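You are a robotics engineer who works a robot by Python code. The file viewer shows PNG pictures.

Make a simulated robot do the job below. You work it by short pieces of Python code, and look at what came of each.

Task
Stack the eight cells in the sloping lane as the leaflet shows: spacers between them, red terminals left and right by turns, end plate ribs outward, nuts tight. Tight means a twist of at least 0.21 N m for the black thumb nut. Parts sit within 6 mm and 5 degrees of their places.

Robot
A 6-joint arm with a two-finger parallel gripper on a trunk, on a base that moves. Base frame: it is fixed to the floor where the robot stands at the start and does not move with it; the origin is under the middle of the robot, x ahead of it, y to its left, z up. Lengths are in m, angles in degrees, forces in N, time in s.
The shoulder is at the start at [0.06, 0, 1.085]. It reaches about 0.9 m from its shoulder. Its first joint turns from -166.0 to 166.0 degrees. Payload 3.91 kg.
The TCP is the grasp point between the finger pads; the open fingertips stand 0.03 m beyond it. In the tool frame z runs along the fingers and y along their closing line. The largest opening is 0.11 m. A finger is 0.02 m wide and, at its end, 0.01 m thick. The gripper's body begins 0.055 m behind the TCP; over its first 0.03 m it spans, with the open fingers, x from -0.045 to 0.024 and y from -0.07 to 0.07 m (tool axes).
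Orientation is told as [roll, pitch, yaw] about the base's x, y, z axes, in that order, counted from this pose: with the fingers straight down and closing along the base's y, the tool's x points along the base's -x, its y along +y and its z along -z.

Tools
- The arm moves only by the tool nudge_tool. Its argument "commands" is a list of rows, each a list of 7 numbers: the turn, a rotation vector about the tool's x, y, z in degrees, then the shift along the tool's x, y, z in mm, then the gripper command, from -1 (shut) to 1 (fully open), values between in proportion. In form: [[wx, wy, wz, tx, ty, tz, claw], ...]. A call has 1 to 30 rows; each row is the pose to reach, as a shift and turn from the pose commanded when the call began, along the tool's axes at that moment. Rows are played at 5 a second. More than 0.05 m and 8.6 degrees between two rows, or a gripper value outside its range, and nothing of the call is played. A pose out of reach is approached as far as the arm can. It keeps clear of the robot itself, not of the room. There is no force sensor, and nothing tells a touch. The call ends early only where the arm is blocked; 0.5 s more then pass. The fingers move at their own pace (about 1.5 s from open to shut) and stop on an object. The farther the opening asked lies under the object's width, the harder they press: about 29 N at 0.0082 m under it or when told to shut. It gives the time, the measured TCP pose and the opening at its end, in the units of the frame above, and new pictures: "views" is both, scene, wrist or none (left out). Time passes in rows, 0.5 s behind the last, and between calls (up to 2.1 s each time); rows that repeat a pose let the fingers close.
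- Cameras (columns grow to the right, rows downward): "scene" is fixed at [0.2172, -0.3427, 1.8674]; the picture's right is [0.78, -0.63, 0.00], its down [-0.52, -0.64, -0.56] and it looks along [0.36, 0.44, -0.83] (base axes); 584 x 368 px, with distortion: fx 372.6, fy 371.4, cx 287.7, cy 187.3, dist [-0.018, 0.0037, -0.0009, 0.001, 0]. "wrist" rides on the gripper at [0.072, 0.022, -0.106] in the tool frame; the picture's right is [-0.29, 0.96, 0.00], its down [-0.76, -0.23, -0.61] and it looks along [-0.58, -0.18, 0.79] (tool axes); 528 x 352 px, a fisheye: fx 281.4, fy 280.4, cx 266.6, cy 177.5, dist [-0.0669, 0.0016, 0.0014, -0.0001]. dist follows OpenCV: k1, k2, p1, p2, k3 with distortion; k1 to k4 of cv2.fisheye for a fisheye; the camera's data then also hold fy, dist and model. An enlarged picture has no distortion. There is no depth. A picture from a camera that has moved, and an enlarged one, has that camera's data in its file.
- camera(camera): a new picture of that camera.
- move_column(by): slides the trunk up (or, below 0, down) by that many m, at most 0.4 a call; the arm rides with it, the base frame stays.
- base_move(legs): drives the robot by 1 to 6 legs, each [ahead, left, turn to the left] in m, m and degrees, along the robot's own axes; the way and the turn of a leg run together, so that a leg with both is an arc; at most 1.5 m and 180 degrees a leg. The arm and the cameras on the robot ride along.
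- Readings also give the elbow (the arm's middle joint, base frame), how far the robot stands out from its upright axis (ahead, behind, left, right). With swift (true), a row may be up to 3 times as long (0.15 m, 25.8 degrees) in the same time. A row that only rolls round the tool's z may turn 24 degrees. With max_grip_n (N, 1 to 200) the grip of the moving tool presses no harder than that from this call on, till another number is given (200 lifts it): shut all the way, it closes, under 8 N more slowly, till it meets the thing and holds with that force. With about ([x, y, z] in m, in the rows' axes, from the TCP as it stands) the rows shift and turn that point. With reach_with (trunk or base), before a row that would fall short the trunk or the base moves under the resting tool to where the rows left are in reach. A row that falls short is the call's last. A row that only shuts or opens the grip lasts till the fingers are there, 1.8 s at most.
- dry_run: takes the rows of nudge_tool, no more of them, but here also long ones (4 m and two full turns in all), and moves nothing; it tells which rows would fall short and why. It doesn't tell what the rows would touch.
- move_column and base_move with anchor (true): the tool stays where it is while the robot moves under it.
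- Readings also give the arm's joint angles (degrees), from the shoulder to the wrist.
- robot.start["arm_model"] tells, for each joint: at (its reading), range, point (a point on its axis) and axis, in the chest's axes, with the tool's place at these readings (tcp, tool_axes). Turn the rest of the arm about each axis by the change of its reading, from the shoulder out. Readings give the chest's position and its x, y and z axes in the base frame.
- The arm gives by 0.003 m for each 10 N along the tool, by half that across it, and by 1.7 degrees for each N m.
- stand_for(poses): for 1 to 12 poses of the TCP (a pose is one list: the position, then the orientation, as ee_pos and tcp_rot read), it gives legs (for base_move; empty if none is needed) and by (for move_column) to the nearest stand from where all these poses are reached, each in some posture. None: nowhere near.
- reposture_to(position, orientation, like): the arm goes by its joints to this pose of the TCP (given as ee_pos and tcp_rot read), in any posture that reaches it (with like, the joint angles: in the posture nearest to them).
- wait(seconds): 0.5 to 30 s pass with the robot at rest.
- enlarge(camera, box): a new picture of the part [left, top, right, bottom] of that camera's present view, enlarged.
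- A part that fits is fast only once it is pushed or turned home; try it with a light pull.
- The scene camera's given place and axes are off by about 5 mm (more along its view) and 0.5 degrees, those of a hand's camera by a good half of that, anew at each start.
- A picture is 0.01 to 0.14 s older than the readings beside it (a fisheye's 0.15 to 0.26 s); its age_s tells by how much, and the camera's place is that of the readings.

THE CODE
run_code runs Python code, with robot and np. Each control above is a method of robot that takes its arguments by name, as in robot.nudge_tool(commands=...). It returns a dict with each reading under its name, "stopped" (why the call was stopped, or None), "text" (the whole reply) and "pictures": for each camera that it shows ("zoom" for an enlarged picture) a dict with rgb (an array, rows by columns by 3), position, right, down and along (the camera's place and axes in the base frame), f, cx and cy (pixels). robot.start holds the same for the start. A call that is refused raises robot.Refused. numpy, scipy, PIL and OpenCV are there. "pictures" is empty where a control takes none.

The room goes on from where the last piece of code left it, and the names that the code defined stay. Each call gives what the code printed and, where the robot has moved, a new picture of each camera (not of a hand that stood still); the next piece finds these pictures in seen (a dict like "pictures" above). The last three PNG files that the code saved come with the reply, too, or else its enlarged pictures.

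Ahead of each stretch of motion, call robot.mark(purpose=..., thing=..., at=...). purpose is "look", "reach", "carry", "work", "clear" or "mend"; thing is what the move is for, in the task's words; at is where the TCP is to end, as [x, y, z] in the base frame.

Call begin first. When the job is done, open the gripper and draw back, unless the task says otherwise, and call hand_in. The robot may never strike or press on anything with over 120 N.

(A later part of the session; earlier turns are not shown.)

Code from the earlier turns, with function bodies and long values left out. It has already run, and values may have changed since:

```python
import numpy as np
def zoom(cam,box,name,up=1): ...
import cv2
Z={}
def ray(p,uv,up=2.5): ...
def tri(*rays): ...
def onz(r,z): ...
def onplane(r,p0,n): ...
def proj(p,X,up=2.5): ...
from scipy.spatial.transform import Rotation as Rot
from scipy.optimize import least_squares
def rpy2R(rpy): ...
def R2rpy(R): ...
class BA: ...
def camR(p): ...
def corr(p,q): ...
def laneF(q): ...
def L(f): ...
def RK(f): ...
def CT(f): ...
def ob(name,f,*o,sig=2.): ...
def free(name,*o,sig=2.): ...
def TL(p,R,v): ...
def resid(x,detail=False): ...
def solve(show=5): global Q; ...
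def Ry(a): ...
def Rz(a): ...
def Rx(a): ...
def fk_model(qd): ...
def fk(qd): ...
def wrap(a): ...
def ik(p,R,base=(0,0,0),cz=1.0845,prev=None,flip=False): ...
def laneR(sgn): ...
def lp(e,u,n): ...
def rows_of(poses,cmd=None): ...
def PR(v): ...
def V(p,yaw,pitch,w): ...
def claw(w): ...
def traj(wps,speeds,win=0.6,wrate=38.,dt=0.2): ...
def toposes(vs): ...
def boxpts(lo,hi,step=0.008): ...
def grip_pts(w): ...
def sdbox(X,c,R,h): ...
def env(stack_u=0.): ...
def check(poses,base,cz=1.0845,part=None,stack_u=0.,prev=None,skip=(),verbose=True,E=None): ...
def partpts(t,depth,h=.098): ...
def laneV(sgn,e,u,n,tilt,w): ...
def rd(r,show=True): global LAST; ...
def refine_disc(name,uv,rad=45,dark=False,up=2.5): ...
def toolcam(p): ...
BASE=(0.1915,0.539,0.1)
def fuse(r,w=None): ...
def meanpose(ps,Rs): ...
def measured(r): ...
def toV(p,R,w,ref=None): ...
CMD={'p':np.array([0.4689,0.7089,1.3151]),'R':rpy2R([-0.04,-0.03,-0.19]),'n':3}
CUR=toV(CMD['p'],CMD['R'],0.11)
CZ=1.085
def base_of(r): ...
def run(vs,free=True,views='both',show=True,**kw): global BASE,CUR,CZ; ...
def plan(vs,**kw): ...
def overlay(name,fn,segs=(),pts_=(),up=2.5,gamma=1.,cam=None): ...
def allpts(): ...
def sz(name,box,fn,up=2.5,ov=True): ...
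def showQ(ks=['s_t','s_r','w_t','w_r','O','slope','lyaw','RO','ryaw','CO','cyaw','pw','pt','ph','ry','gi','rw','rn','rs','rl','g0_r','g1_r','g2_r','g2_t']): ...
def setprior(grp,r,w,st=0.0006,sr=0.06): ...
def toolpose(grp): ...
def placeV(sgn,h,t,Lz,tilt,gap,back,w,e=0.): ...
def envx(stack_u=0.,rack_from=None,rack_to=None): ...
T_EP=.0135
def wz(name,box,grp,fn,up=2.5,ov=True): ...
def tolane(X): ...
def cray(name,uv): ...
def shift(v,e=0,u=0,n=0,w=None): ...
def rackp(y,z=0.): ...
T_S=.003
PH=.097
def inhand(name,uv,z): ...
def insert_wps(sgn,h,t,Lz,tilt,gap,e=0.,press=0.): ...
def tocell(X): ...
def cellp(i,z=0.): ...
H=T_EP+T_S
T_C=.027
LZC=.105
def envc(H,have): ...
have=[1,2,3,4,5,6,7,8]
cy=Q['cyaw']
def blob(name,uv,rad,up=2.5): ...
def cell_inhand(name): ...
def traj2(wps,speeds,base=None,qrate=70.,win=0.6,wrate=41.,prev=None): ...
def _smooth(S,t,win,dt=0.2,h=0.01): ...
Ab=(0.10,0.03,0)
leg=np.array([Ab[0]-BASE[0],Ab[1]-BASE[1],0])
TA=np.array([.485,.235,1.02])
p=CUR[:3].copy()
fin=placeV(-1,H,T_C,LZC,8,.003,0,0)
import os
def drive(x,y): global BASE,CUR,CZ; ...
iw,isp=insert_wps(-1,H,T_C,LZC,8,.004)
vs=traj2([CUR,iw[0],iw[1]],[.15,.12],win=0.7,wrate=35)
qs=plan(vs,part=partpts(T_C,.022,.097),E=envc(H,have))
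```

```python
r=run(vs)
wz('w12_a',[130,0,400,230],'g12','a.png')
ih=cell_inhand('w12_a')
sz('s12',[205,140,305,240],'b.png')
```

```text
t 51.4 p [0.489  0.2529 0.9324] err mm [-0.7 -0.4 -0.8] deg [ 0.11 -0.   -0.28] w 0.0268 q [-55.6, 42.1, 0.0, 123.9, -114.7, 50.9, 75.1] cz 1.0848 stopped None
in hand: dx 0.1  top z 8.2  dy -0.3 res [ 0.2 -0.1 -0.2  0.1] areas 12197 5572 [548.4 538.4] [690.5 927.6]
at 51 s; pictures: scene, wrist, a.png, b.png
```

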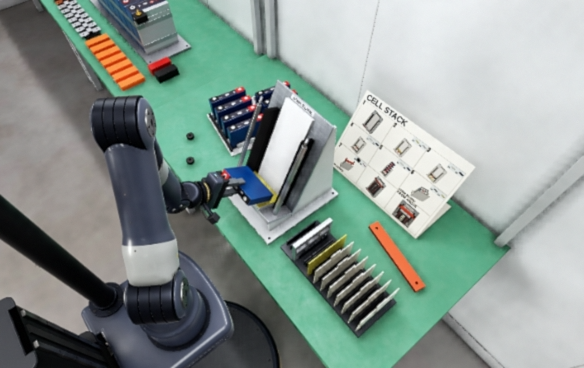

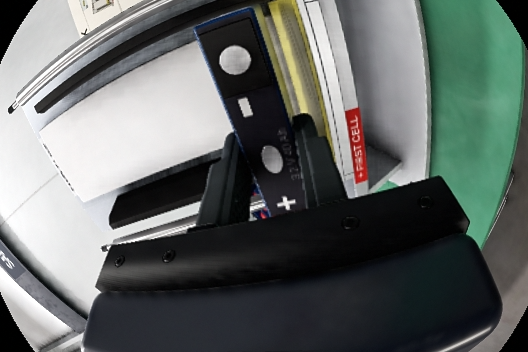

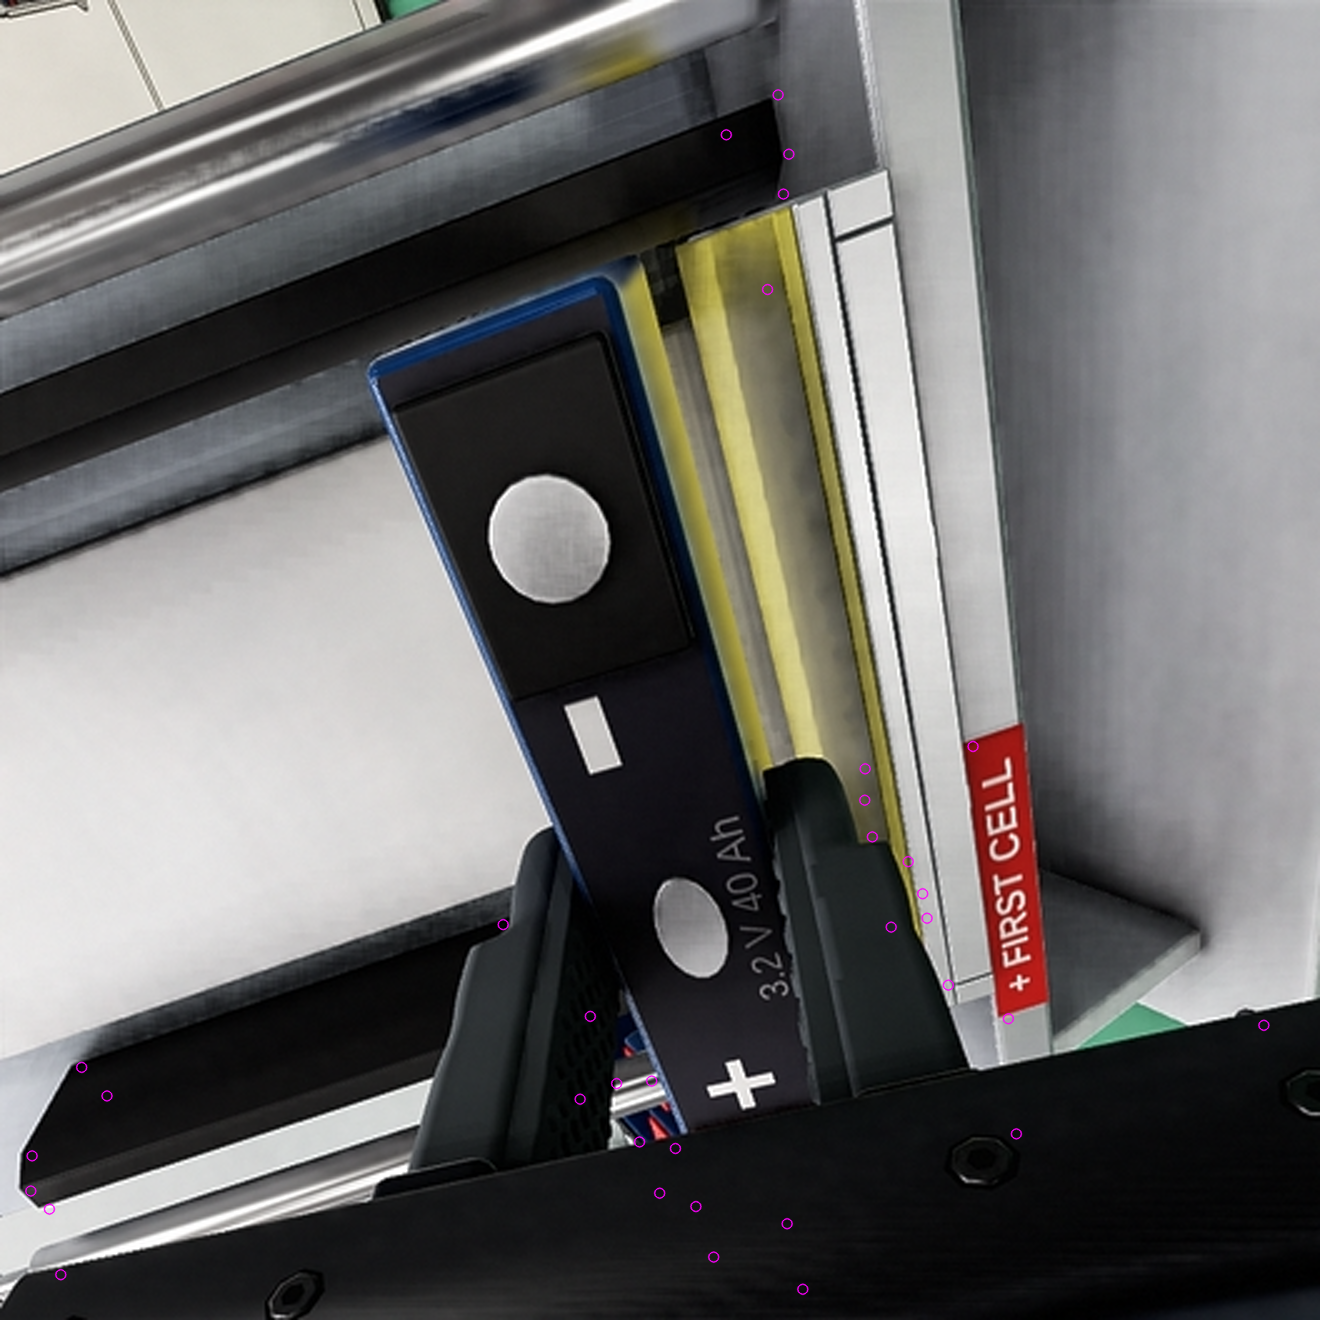

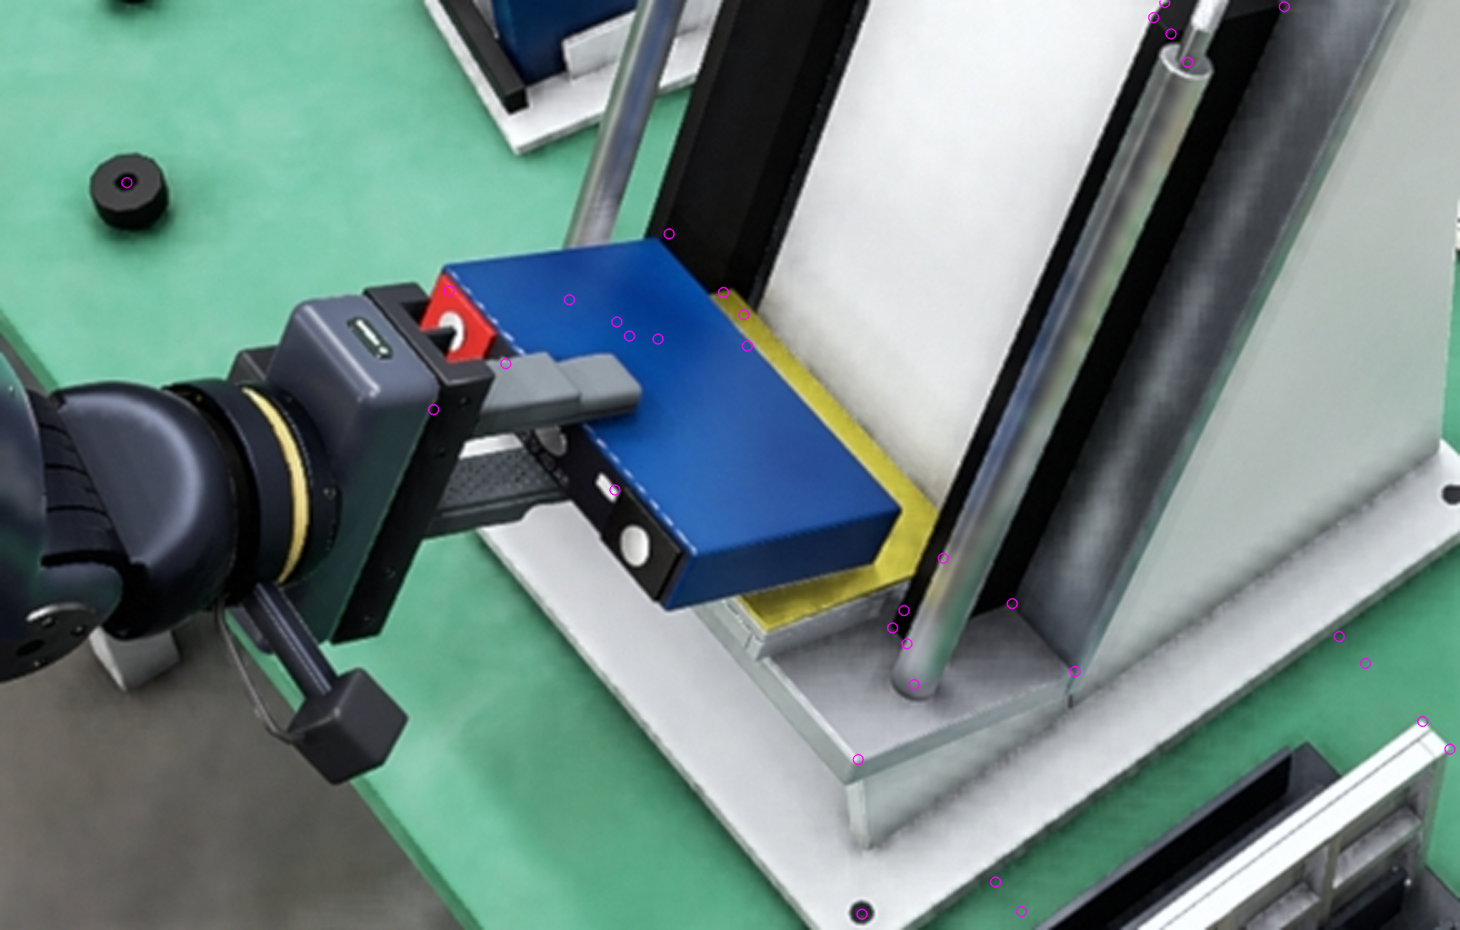

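```python
wz('w12_b',[0,70,150,260],'g12','a.png')
for nm,uv in dict(labL=(998,1018),gRbo=(772,98),gRbc=(784,157)).items(): ob(nm,None,('w12_a',uv),sig=2.5)
for nm,uv in dict(gLtib=(74,1064),gLto=(38,1207),gLtc=(20,1188),gLti=(22,1153)).items(): ob(nm,None,('w12_a',uv),sig=2.5)
sd=solve(7);showQ(['w_t','w_r','O','slope','lyaw'])
O,A=laneF(Q);E_,U_,N_=A.T
pt,Rt=toolpose('g12');print('tool',tolane(pt),'cmd',tolane(CMD['p']),'target',tolane(CUR[:3]),np.degrees(Rot.from_matrix(Rt@CMD['R'].T).as_rotvec()))
for uv in [(445,266),(658,238),(692,554),(901,509)]:
    X=onplane(cray('s12',uv),pt-Rt[:,1]*T_C/2,Rt[:,1]);print('lane',tolane(X).round(1),'tool',(1000*Rt.T@(X-pt)).round(1))
X,e=tri(cray('s12',(871,563)),cray('w12_a',(638,256)));print(tolane(X),e,(1000*Rt.T@(X-pt)).round(1))
X,e=tri(cray('s12',(635,546)),cray('w12_a',(548.4,538.4)));print(tolane(X),e,(1000*Rt.T@(X-pt)).round(1))
```

```text
cost 85.6917739242222 630
  res rodRb w_lane [-0.8 -8.2]
  res tip-11 t_fR [-4.9 -7.3]
w_t [-0.0029 -0.0004 -0.0035] +- [0.0002 0.0003 0.0006]
w_r [ 0.1127 -0.0592 -0.1032] +- [0.0576 0.0453 0.0547]
O [0.607  0.2516 0.8143] +- [0.0006 0.0003 0.0006]
slope 24.2405 +- 0.0732
lyaw -0.8183 +- 0.0781
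tool [ -0.0741  58.1924 156.2947] cmd [ -0.1986  59.7816 155.8854] target [  0.0023  60.2818 155.7495] [-0.0701  0.0262 -0.0693]
lane [ 71.8  70.7 147.3] tool [-72.  -13.5   6.9]
lane [72.  57.2 51.9] tool [-72.4 -13.5 103.2]
lane [-73.2  70.7 149. ] tool [ 73.1 -13.5   5.8]
lane [-73.9  57.3  54.7] tool [ 73.4 -13.5 101. ]
[-73.4813  31.2412  57.519 ] [np.float64(0.6), np.float64(0.6)] [ 73.1  12.7 101.8]
[-54.2148  57.9463 153.9047] [np.float64(0.3), np.float64(0.3)] [54.1 -0.2  2.6]
at 51 s; pictures: a.png
```

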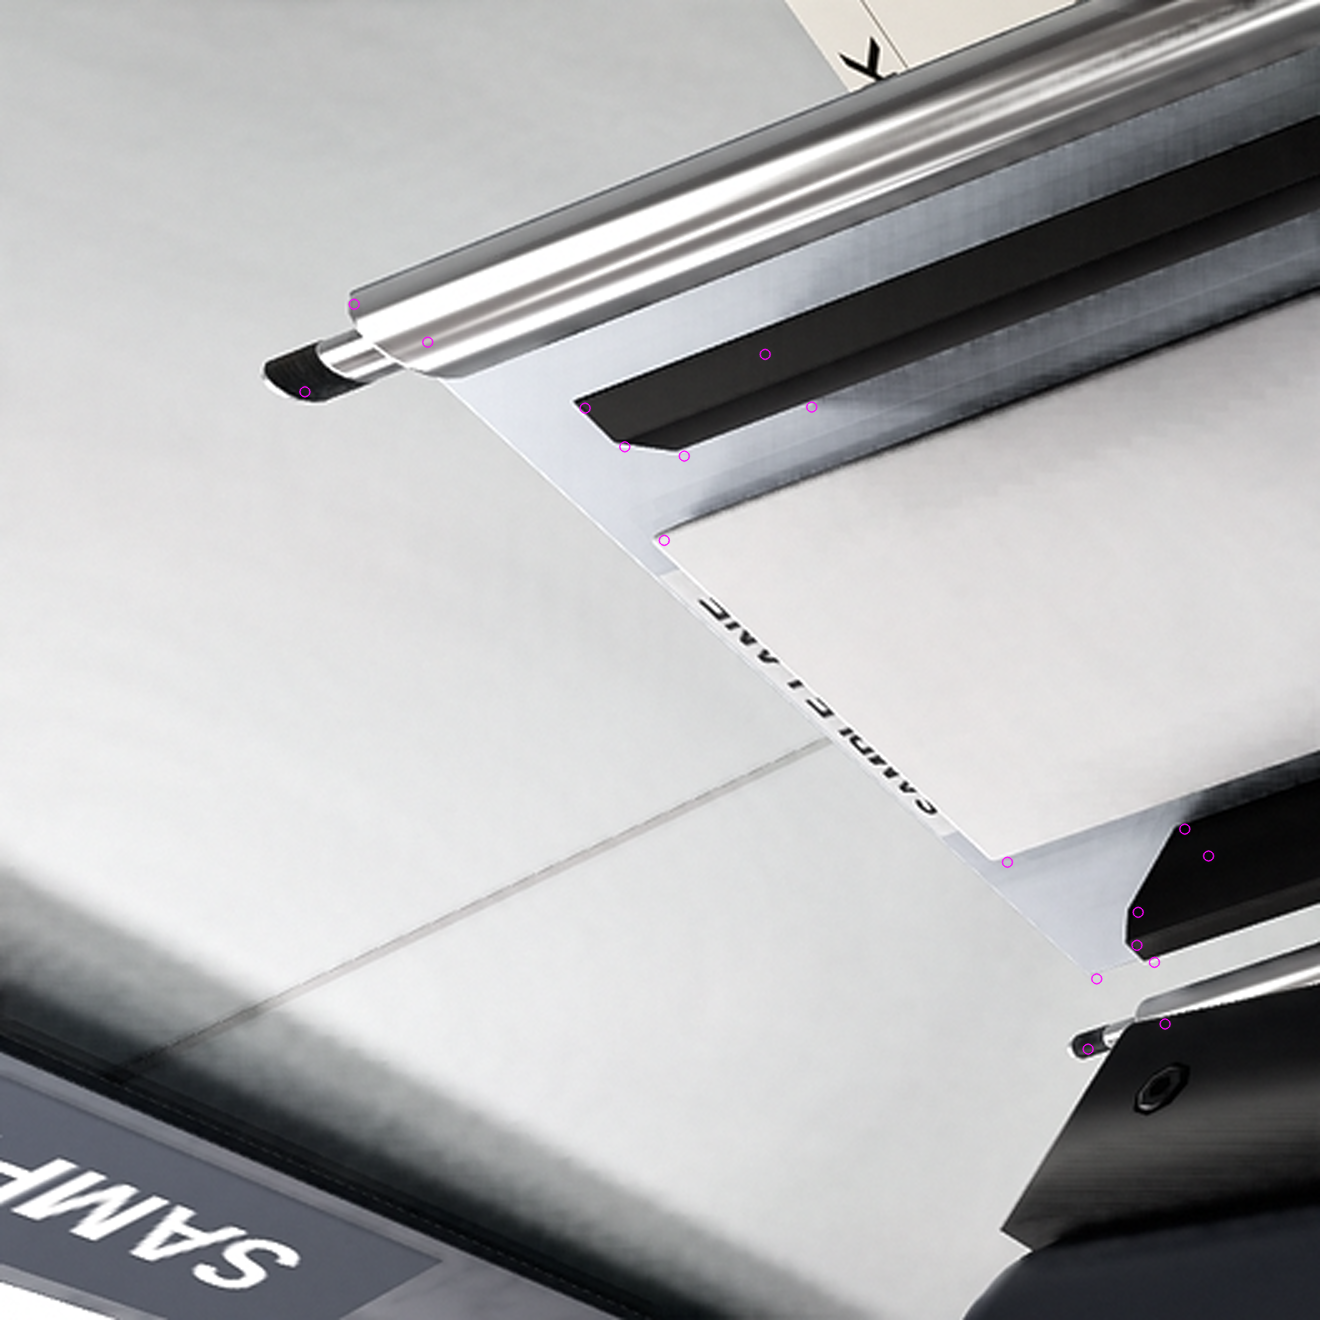

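```python
for nm,uv in dict(gRto=(574,401),gRtc=(616,442),gRti=(679,451),whiteTR=(654,537),whiteTL=(993,859),gLtc=(1126,943),gLto=(1142,962),backTL=(1086,975)).items(): ob(nm,None,('w12_b',uv),sig=2.5)
sd=solve(9);O,A=laneF(Q);E_,U_,N_=A.T
iw,isp=insert_wps(-1,H,T_C,LZC,8,.0045,press=0.0)
vs=traj([CUR,iw[2],iw[3]],[.07,.035],win=0.5)
r=run(vs,free=False)
wz('w13_a',[130,0,400,230],'g13','a.png')
ih=cell_inhand('w13_a')
sz('s13',[205,140,305,240],'b.png',ov=False)
```

```text
cost 91.99967169542347 646
t 53.3 p [0.5304 0.2533 0.902 ] err mm [-0.1  0.6 -0.5] deg [-0.13 -0.33  0.14] w 0.0268 q [-49.1, 49.2, 0.0, 118.5, -123.3, 50.7, 77.8] cz 1.0848 stopped None
in hand: dx 0.0  top z 8.0  dy -0.3 res [ 0.3 -0.1 -0.4  0.2] areas 12184 5589 [548.4 538.4] [690.3 927.7]
at 53 s; pictures: scene, wrist, a.png, b.png
```

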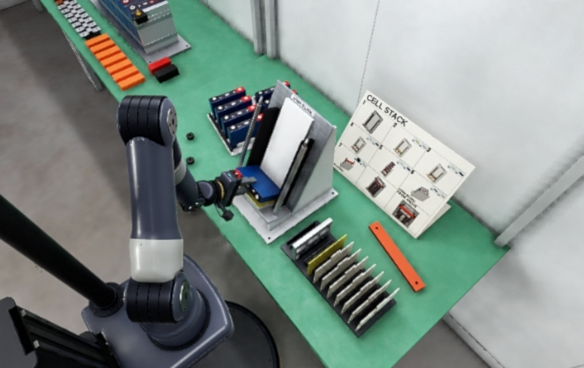

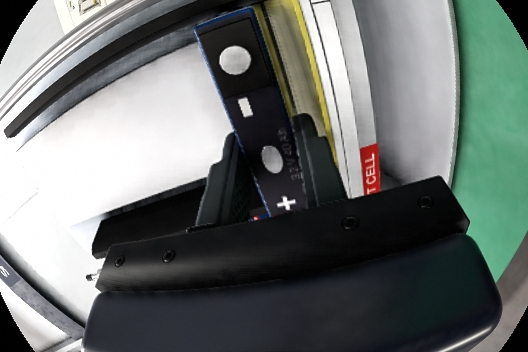

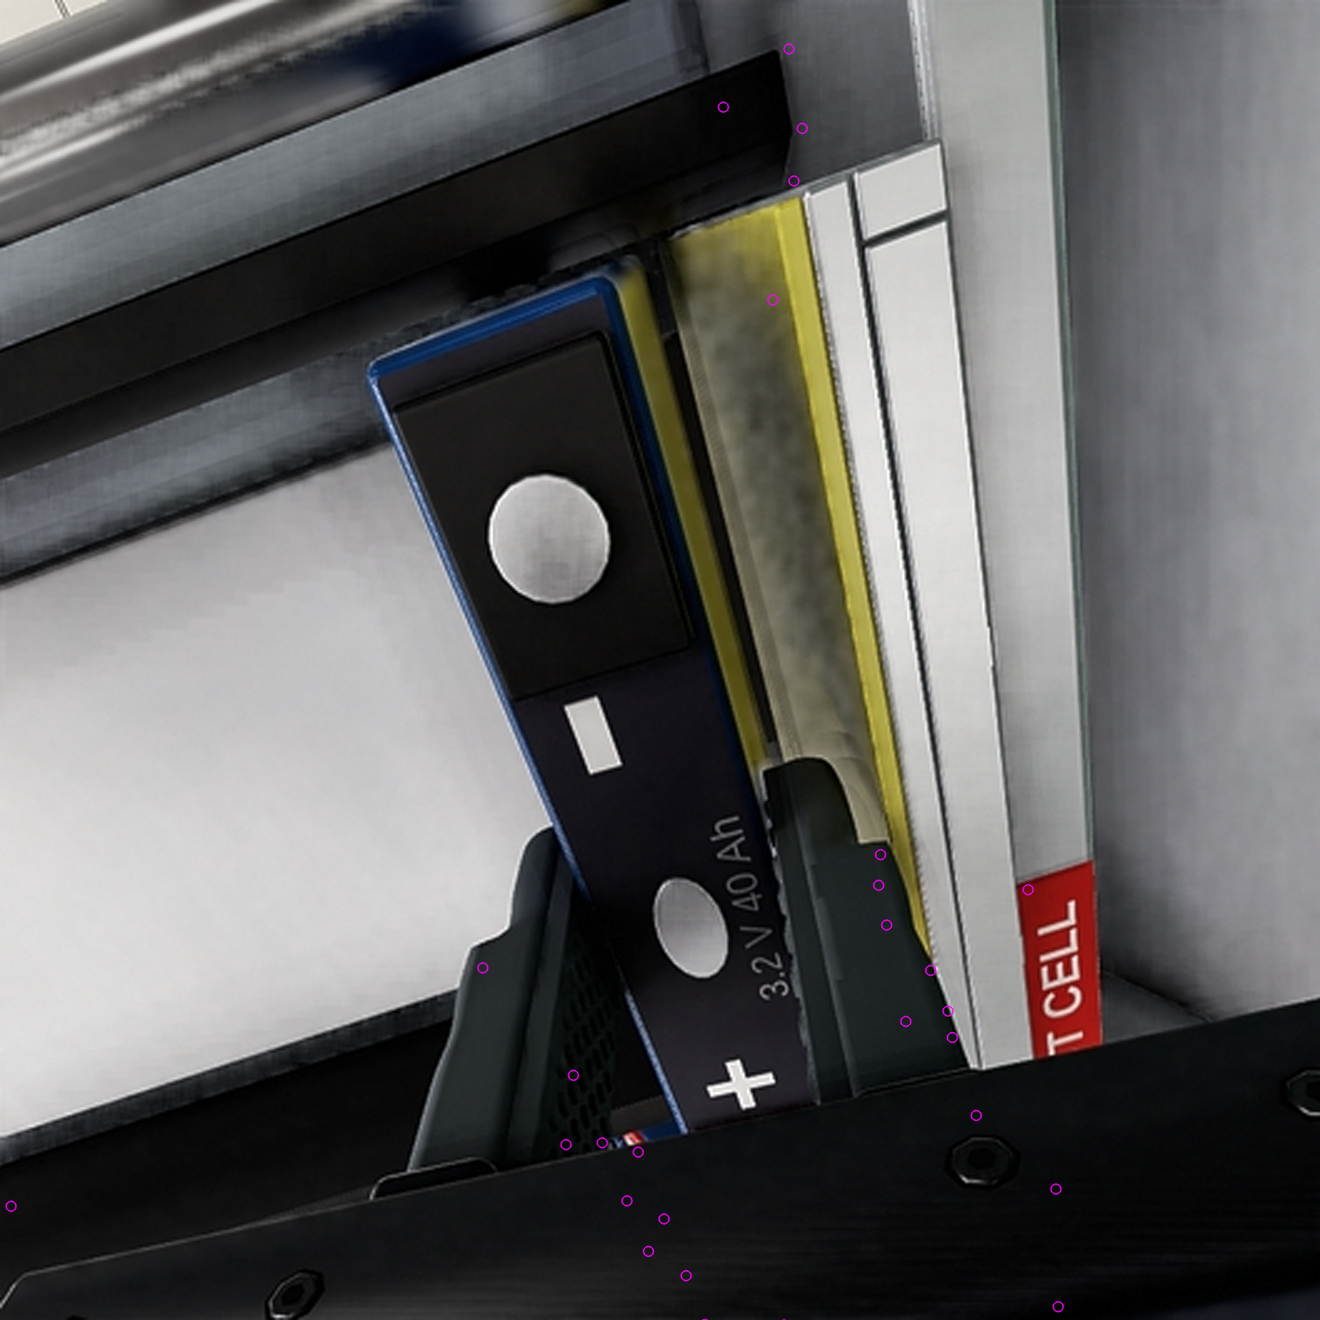

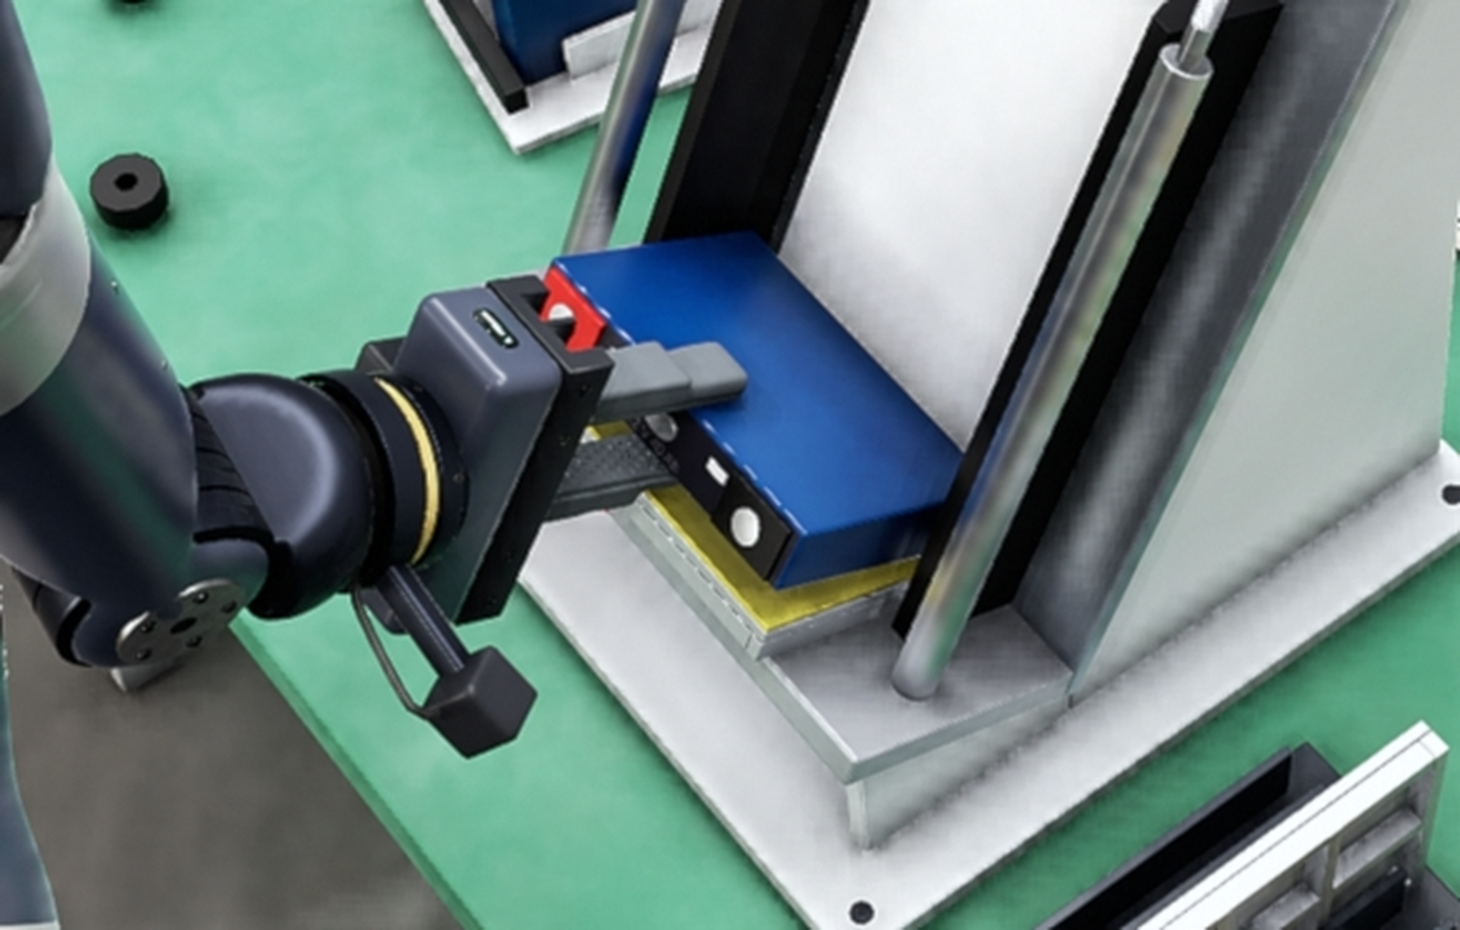

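```python
o=shift(CUR,u=.0007,w=.032)
end=shift(o,n=.040)
robot.mark(purpose='clear',thing='first cell',at=[float(v) for v in end[:3]])
vs=[o,o]+traj([o,shift(o,n=.027),end],[.03,.06],win=0.4)
r=run(vs)
wz('w14_a',[130,0,400,230],'g14','a.png')
sz('s14',[205,140,305,240],'b.png',ov=False)
```

```text
t 55.8 p [0.4941 0.2547 0.9193] err mm [-0.2  1.5 -0.3] deg [-0.21 -0.33  0.21] w 0.0323 q [-54.9, 45.1, 0.0, 123.0, -117.5, 51.9, 77.4] cz 1.0849 stopped None
at 56 s; pictures: scene, wrist, a.png, b.png
```

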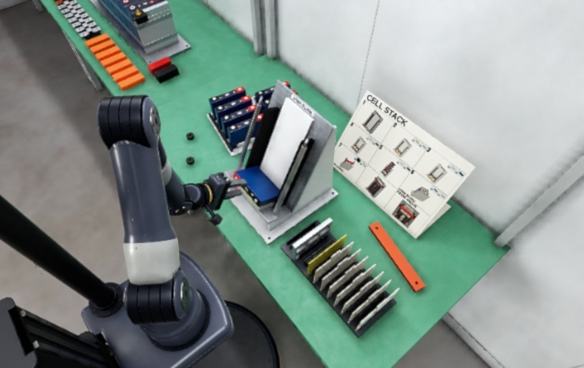

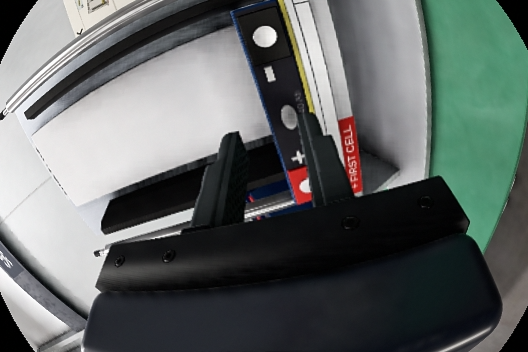

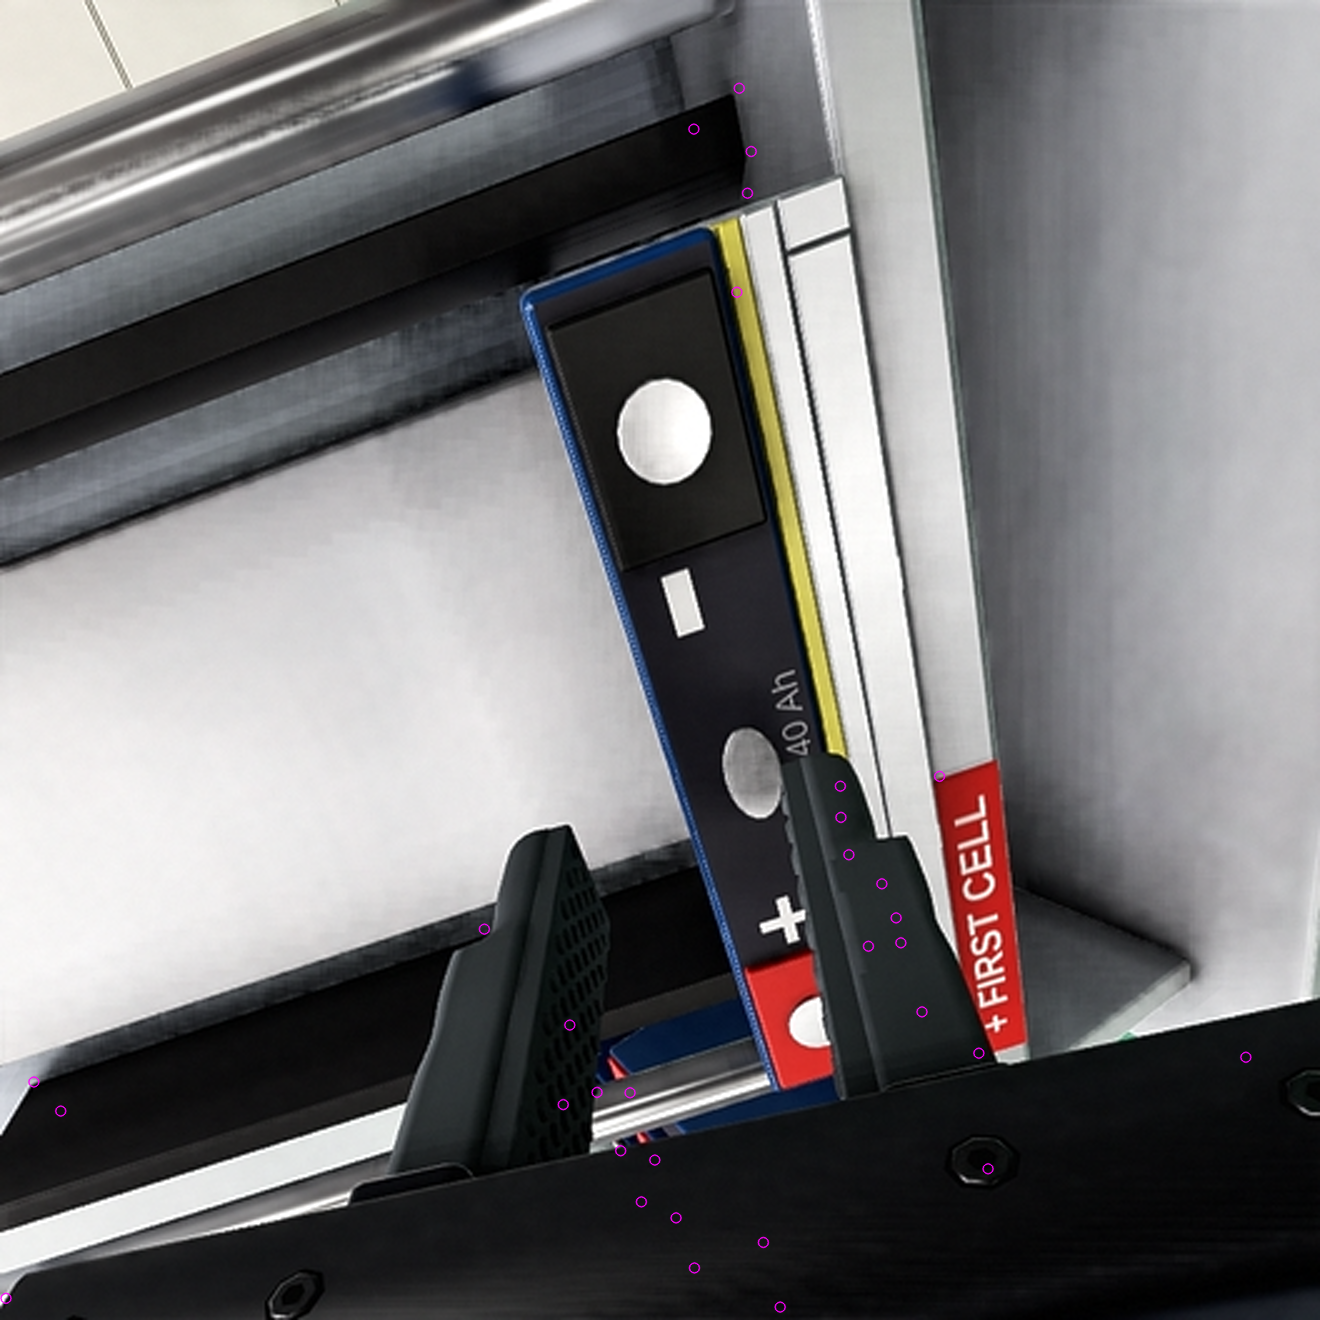

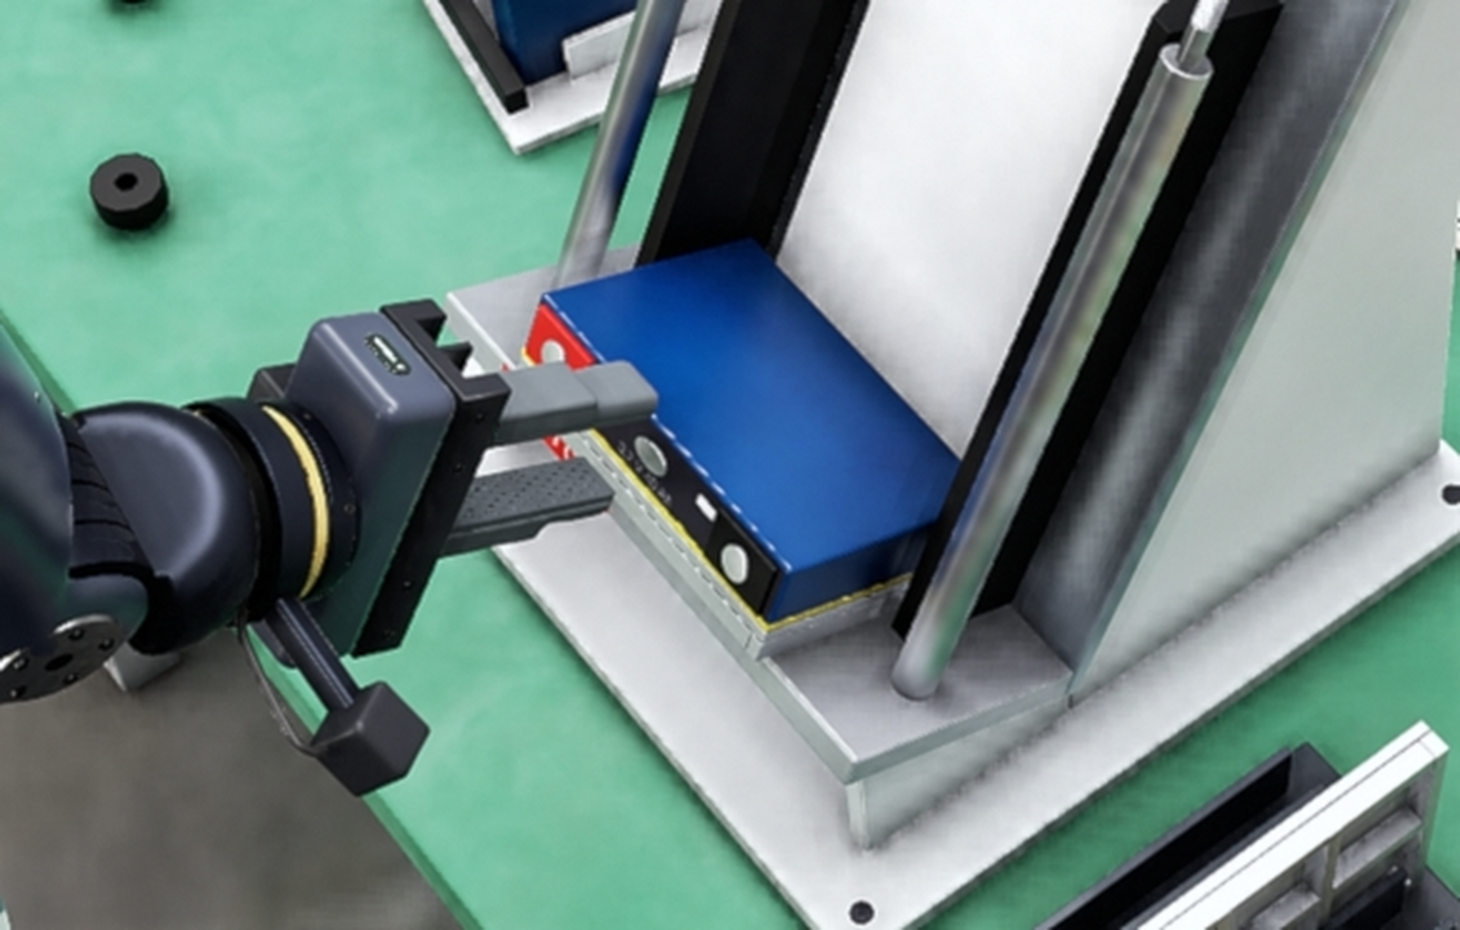

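```python
for nm,uv in dict(gRbo=(734,93),gRbc=(745,155),gLtib=(31,1084)).items(): ob(nm,None,('w14_a',uv),sig=2.5)
sd=solve(9);O,A=laneF(Q);E_,U_,N_=A.T
d1,_=blob('s14',(734,564),35);d2,_=blob('w14_a',(664,431),80)
X,e=tri(cray('s14',d1),cray('w14_a',d2));print('disc',tolane(X),e)
for a,b in [((765,638),(744,216)),((756,659),(843,177)),((651,455),(752,772))]:
    X,e=tri(cray('s14',a),cray('w14_a',b));print(tolane(X),e)
pt,Rt=toolpose('g14');print('tool',tolane(pt),'cmd',tolane(CMD['p']))
# spacer: tab top, grip 14 mm deep
def spp(i,z=0.): return rackp(Q['ry'][3]-Q['rp']*(i-1),Q['tabh']+z)
print(spp(7),Q['tabh'],Q['tabw'])
H=T_EP+T_S+T_C
ry=Q['ryaw'];wo=.016;gp=spp(7,.03-.014)
vs=traj2([CUR,shift(CUR,u=.03,n=.015,w=.03),V([.49,.07,1.0],55,28,wo),V(gp+[-.015,.03,.075],ry+3,1,wo),V(gp+[0,0,.04],ry,0,wo),V(gp,ry,0,wo)],[.15,.23,.23,.15,.08])
qs=plan(vs,E=envc(H,have));print(qs[::3].round(0))
```

```text
cost 92.892339333056 664
disc [-53.5006  30.5005 102.6107] [np.float64(0.1), np.float64(0.1)]
[-73.4616  12.9122  98.6158] [np.float64(0.9), np.float64(0.9)]
[-72.9019   0.0791  97.3541] [np.float64(0.1), np.float64(0.1)]
[ 0.3915 30.5391 98.7543] [np.float64(0.0), np.float64(0.0)]
tool [  1.2769  48.5288 145.7204] cmd [  0.4266  49.35   145.6658]
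[ 0.593  -0.2678  0.8829] 0.018165393095511073 0.01786150742737179
rows 21 qmin [ -55.   15.    0.   73. -117.   33.  -34.] qmax [ 34.  53.   0. 126.   0.  58.  77.] dqmax [ 9.  6.  0.  8. 14.  5. 14.]
  near: {'fingers/stack': (np.float64(18.0), 0), 'fingers/tabs': (np.float64(3.0), 0), 'fingers/rack': (np.float64(-13.8), 20)}
  dry: every row is in reach
[[ -55.   45.    0.  123. -117.   51.   77.]
 [ -49.   30.    0.  126.  -99.   41.   58.]
 [ -30.   17.    0.  125.  -60.   33.   18.]
 [  -4.   18.    0.  117.  -30.   36.  -16.]
 [  19.   29.    0.   99.  -11.   46.  -32.]
 [  33.   44.    0.   77.   -1.   58.  -34.]
 [  34.   52.    0.   73.    0.   55.  -34.]]
at 56 s; pictures: scene, wrist
```

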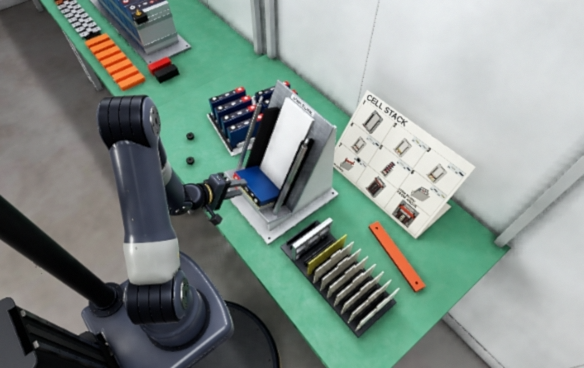

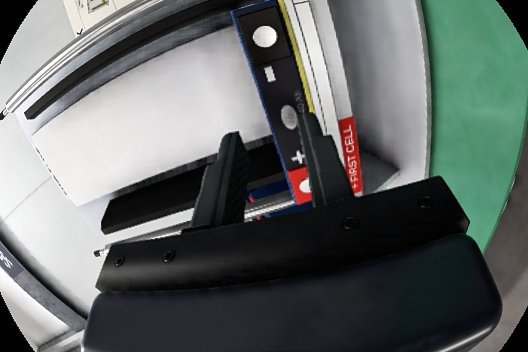

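```python
robot.mark(purpose='reach',thing='first spacer',at=[float(v) for v in gp])
c=vs[-1].copy();c[5]=0
r=run(vs+[vs[-1],c],free=False)
wz('w15_a',[170,0,340,230],'g15','a.png')
```

```text
t 61.3 p [ 0.5917 -0.2691  0.8985] err mm [-1.3 -1.3 -0.4] deg [ 0.1   0.03 -0.19] w 0.0019 q [34.4, 53.0, 0.0, 73.4, 0.1, 53.7, -33.7] cz 1.0841 stopped None
at 61 s; pictures: scene, wrist, a.png
```

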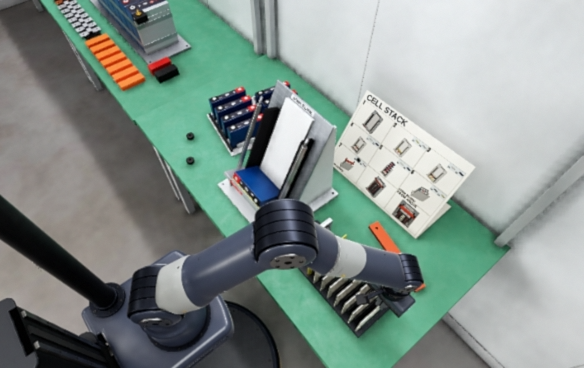

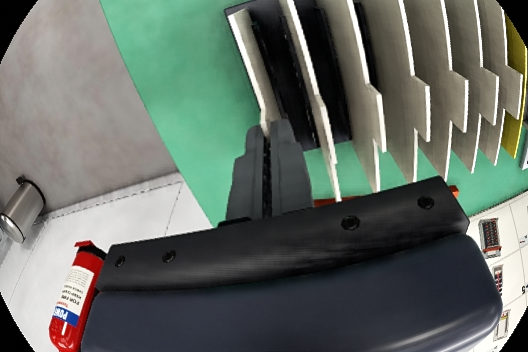

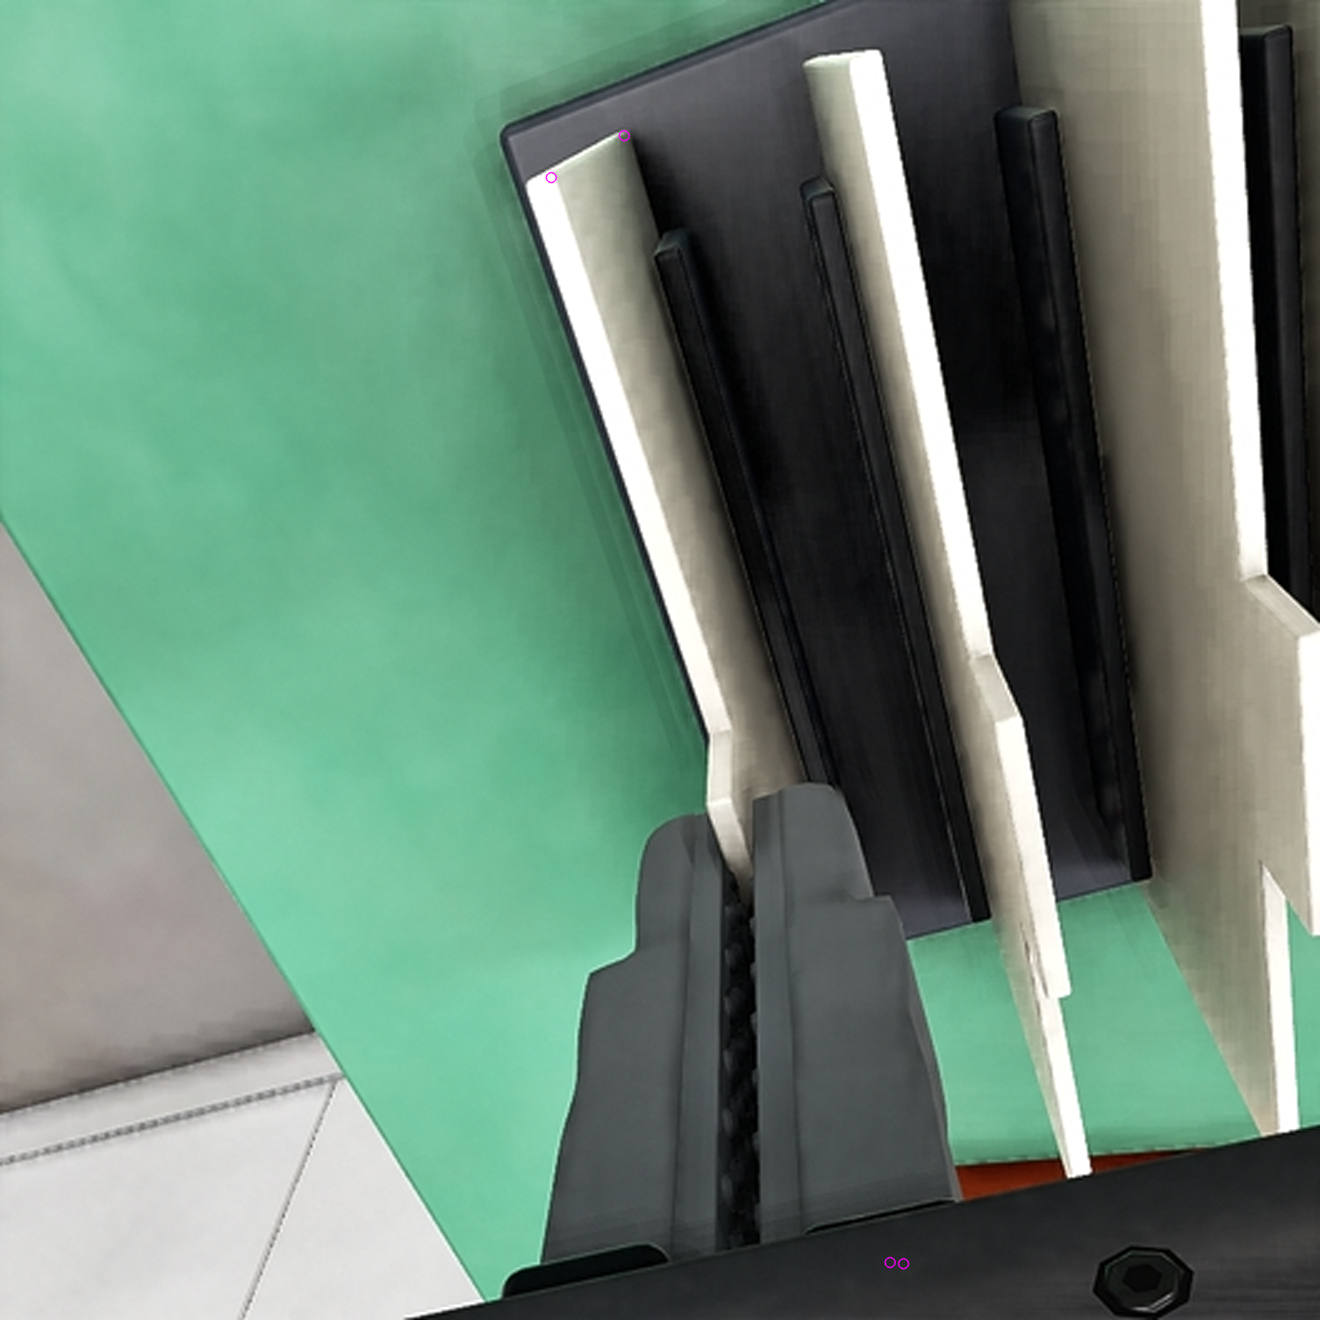

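```python
def sp_inhand(name,corner,tab):
    c=corr(toolcam(Z[name]),Q)
    f=lambda x:np.r_[proj(c,np.array([.0738+x[0],x[2],x[1]+.018]))[0]-corner,proj(c,np.array([.0178+x[0],x[2],x[1]]))[0]-tab]
    s=least_squares(f,[0,.016,0],x_scale=1e-3);print('in hand: dx %.1f tab z %.1f dy %.1f'%tuple(1000*s.x),s.fun.round(1));return s.x
ih=sp_inhand('w15_a',(541,178),(719,797))
LZS=.016+.115
def spacer_carry(sgn,ih,mid,rack_from,rack_to,tilt=1.):
    p=CUR[:3].copy();yaw=CUR[3]
    iw,isp=insert_wps(sgn,H,T_S,ih[1]+.115,tilt,.002,e=-sgn*ih[0],press=-.0003)
    vs=traj2([CUR,V(p+[0,0,.04],yaw,0,0),V(p+[-.02,0.004,.12],yaw,0,0),mid]+iw,[.13,.22,.23,.23]+isp)
    E=envc(H,have);Rr=Rz(Q['ryaw'])
    E['rack']=(rackp((rack_from+rack_to)/2,-.04),Rr,np.array([.074,abs(rack_from-rack_to)/2,.058]))
    qs=plan(vs,part=partpts(T_S,.03-ih[1]-.018,PH),E=E);return vs,qs
vs,qs=spacer_carry(-1,ih,V([.47,.03,1.05],50,22,0),-.035,-.292)
```

```text
in hand: dx -1.3 tab z 18.1 dy -0.1 [ 0.4 -0.1 -0.4  0.1]
rows 27 qmin [ -65.    4.    0.   73. -121.   40.  -37.] qmax [ 35.  53.   0. 131.   0.  64.  83.] dqmax [10.  7.  0.  9. 12.  5. 14.]
  near: {'fingers/rack': (np.float64(17.6), 1), 'part/table': (np.float64(6.6), 0), 'part/rack': (np.float64(7.9), 5), 'part/rod-1': (np.float64(20.1), 14), 'part/rod1': (np.float64(24.2), 23), 'part/rail1': (np.float64(3.3), 23), 'part/rail-1': (np.float64(0.7), 22), 'part/stack': (np.float64(2.0), 26), 'part/tabs': (np.float64(2.0), 26), 'fingers/tabs': (np.float64(-4.7), 26), 'fingers/stack': (np.float64(2.5), 26), 'part/floor': (np.float64(0.3), 26), 'part/back': (np.float64(10.3), 26)}
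  dry: every row is in reach
at 61 s; pictures: scene, wrist
```

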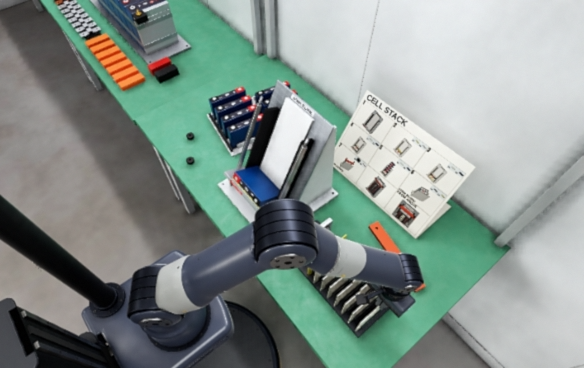

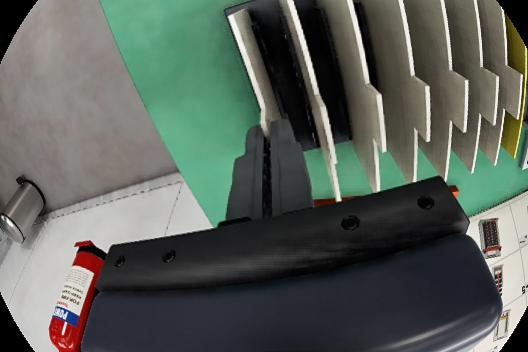

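```python
def spacer_carry(sgn,dx,mid,rack_from,rack_to,tilt=1.,z0=.016,side=0.):
    p=CUR[:3].copy();yaw=CUR[3]
    iw,isp=insert_wps(sgn,H,T_S,z0+.115,tilt,.002,e=-sgn*dx,press=-.0003)
    vs=traj2([CUR,V(p+[0,0,.04],yaw,0,0),V(p+[-.03,side,.13],yaw,0,0),mid]+iw,[.13,.22,.23,.23]+isp)
    E=envc(H,have);Rr=Rz(Q['ryaw'])
    E['rack']=(rackp((rack_from+rack_to)/2,-.04),Rr,np.array([.074,abs(rack_from-rack_to)/2,.058]))
    qs=plan(vs,part=partpts(T_S,.03-z0-.018,PH),E=E);return vs,qs
vs,qs=spacer_carry(-1,-.0012,V([.475,.03,1.05],50,22,0),-.035,-.292)
robot.mark(purpose='carry',thing='first spacer',at=[float(v) for v in vs[-1][:3]])
r=run(vs,free=False)
wz('w16_a',[130,0,400,230],'g16','a.png')
sz('s16',[205,130,305,230],'b.png',ov=False)
```

```text
rows 27 qmin [ -65.    4.    0.   73. -122.   40.  -38.] qmax [ 35.  53.   0. 130.   0.  65.  83.] dqmax [10.  7.  0.  9. 12.  6. 14.]
  near: {'fingers/rack': (np.float64(17.6), 0), 'part/table': (np.float64(8.7), 0), 'part/rack': (np.float64(17.3), 5), 'part/rod-1': (np.float64(18.4), 14), 'part/rod1': (np.float64(24.1), 26), 'part/rail1': (np.float64(3.2), 26), 'part/rail-1': (np.float64(0.8), 24), 'part/stack': (np.float64(2.0), 26), 'part/tabs': (np.float64(2.0), 26), 'fingers/tabs': (np.float64(-4.7), 26), 'fingers/stack': (np.float64(0.5), 26), 'part/floor': (np.float64(0.3), 26), 'part/back': (np.float64(10.3), 26)}
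  dry: every row is in reach
t 67.6 p [0.5064 0.2524 0.9138] err mm [-0.9  0.5  0.4] deg [-0.22  0.04  0.05] w 0.0019 q [-54.5, 50.7, 0.0, 121.8, -121.6, 60.6, 82.8] cz 1.0847 stopped None
at 68 s; pictures: scene, wrist, a.png, b.png
```

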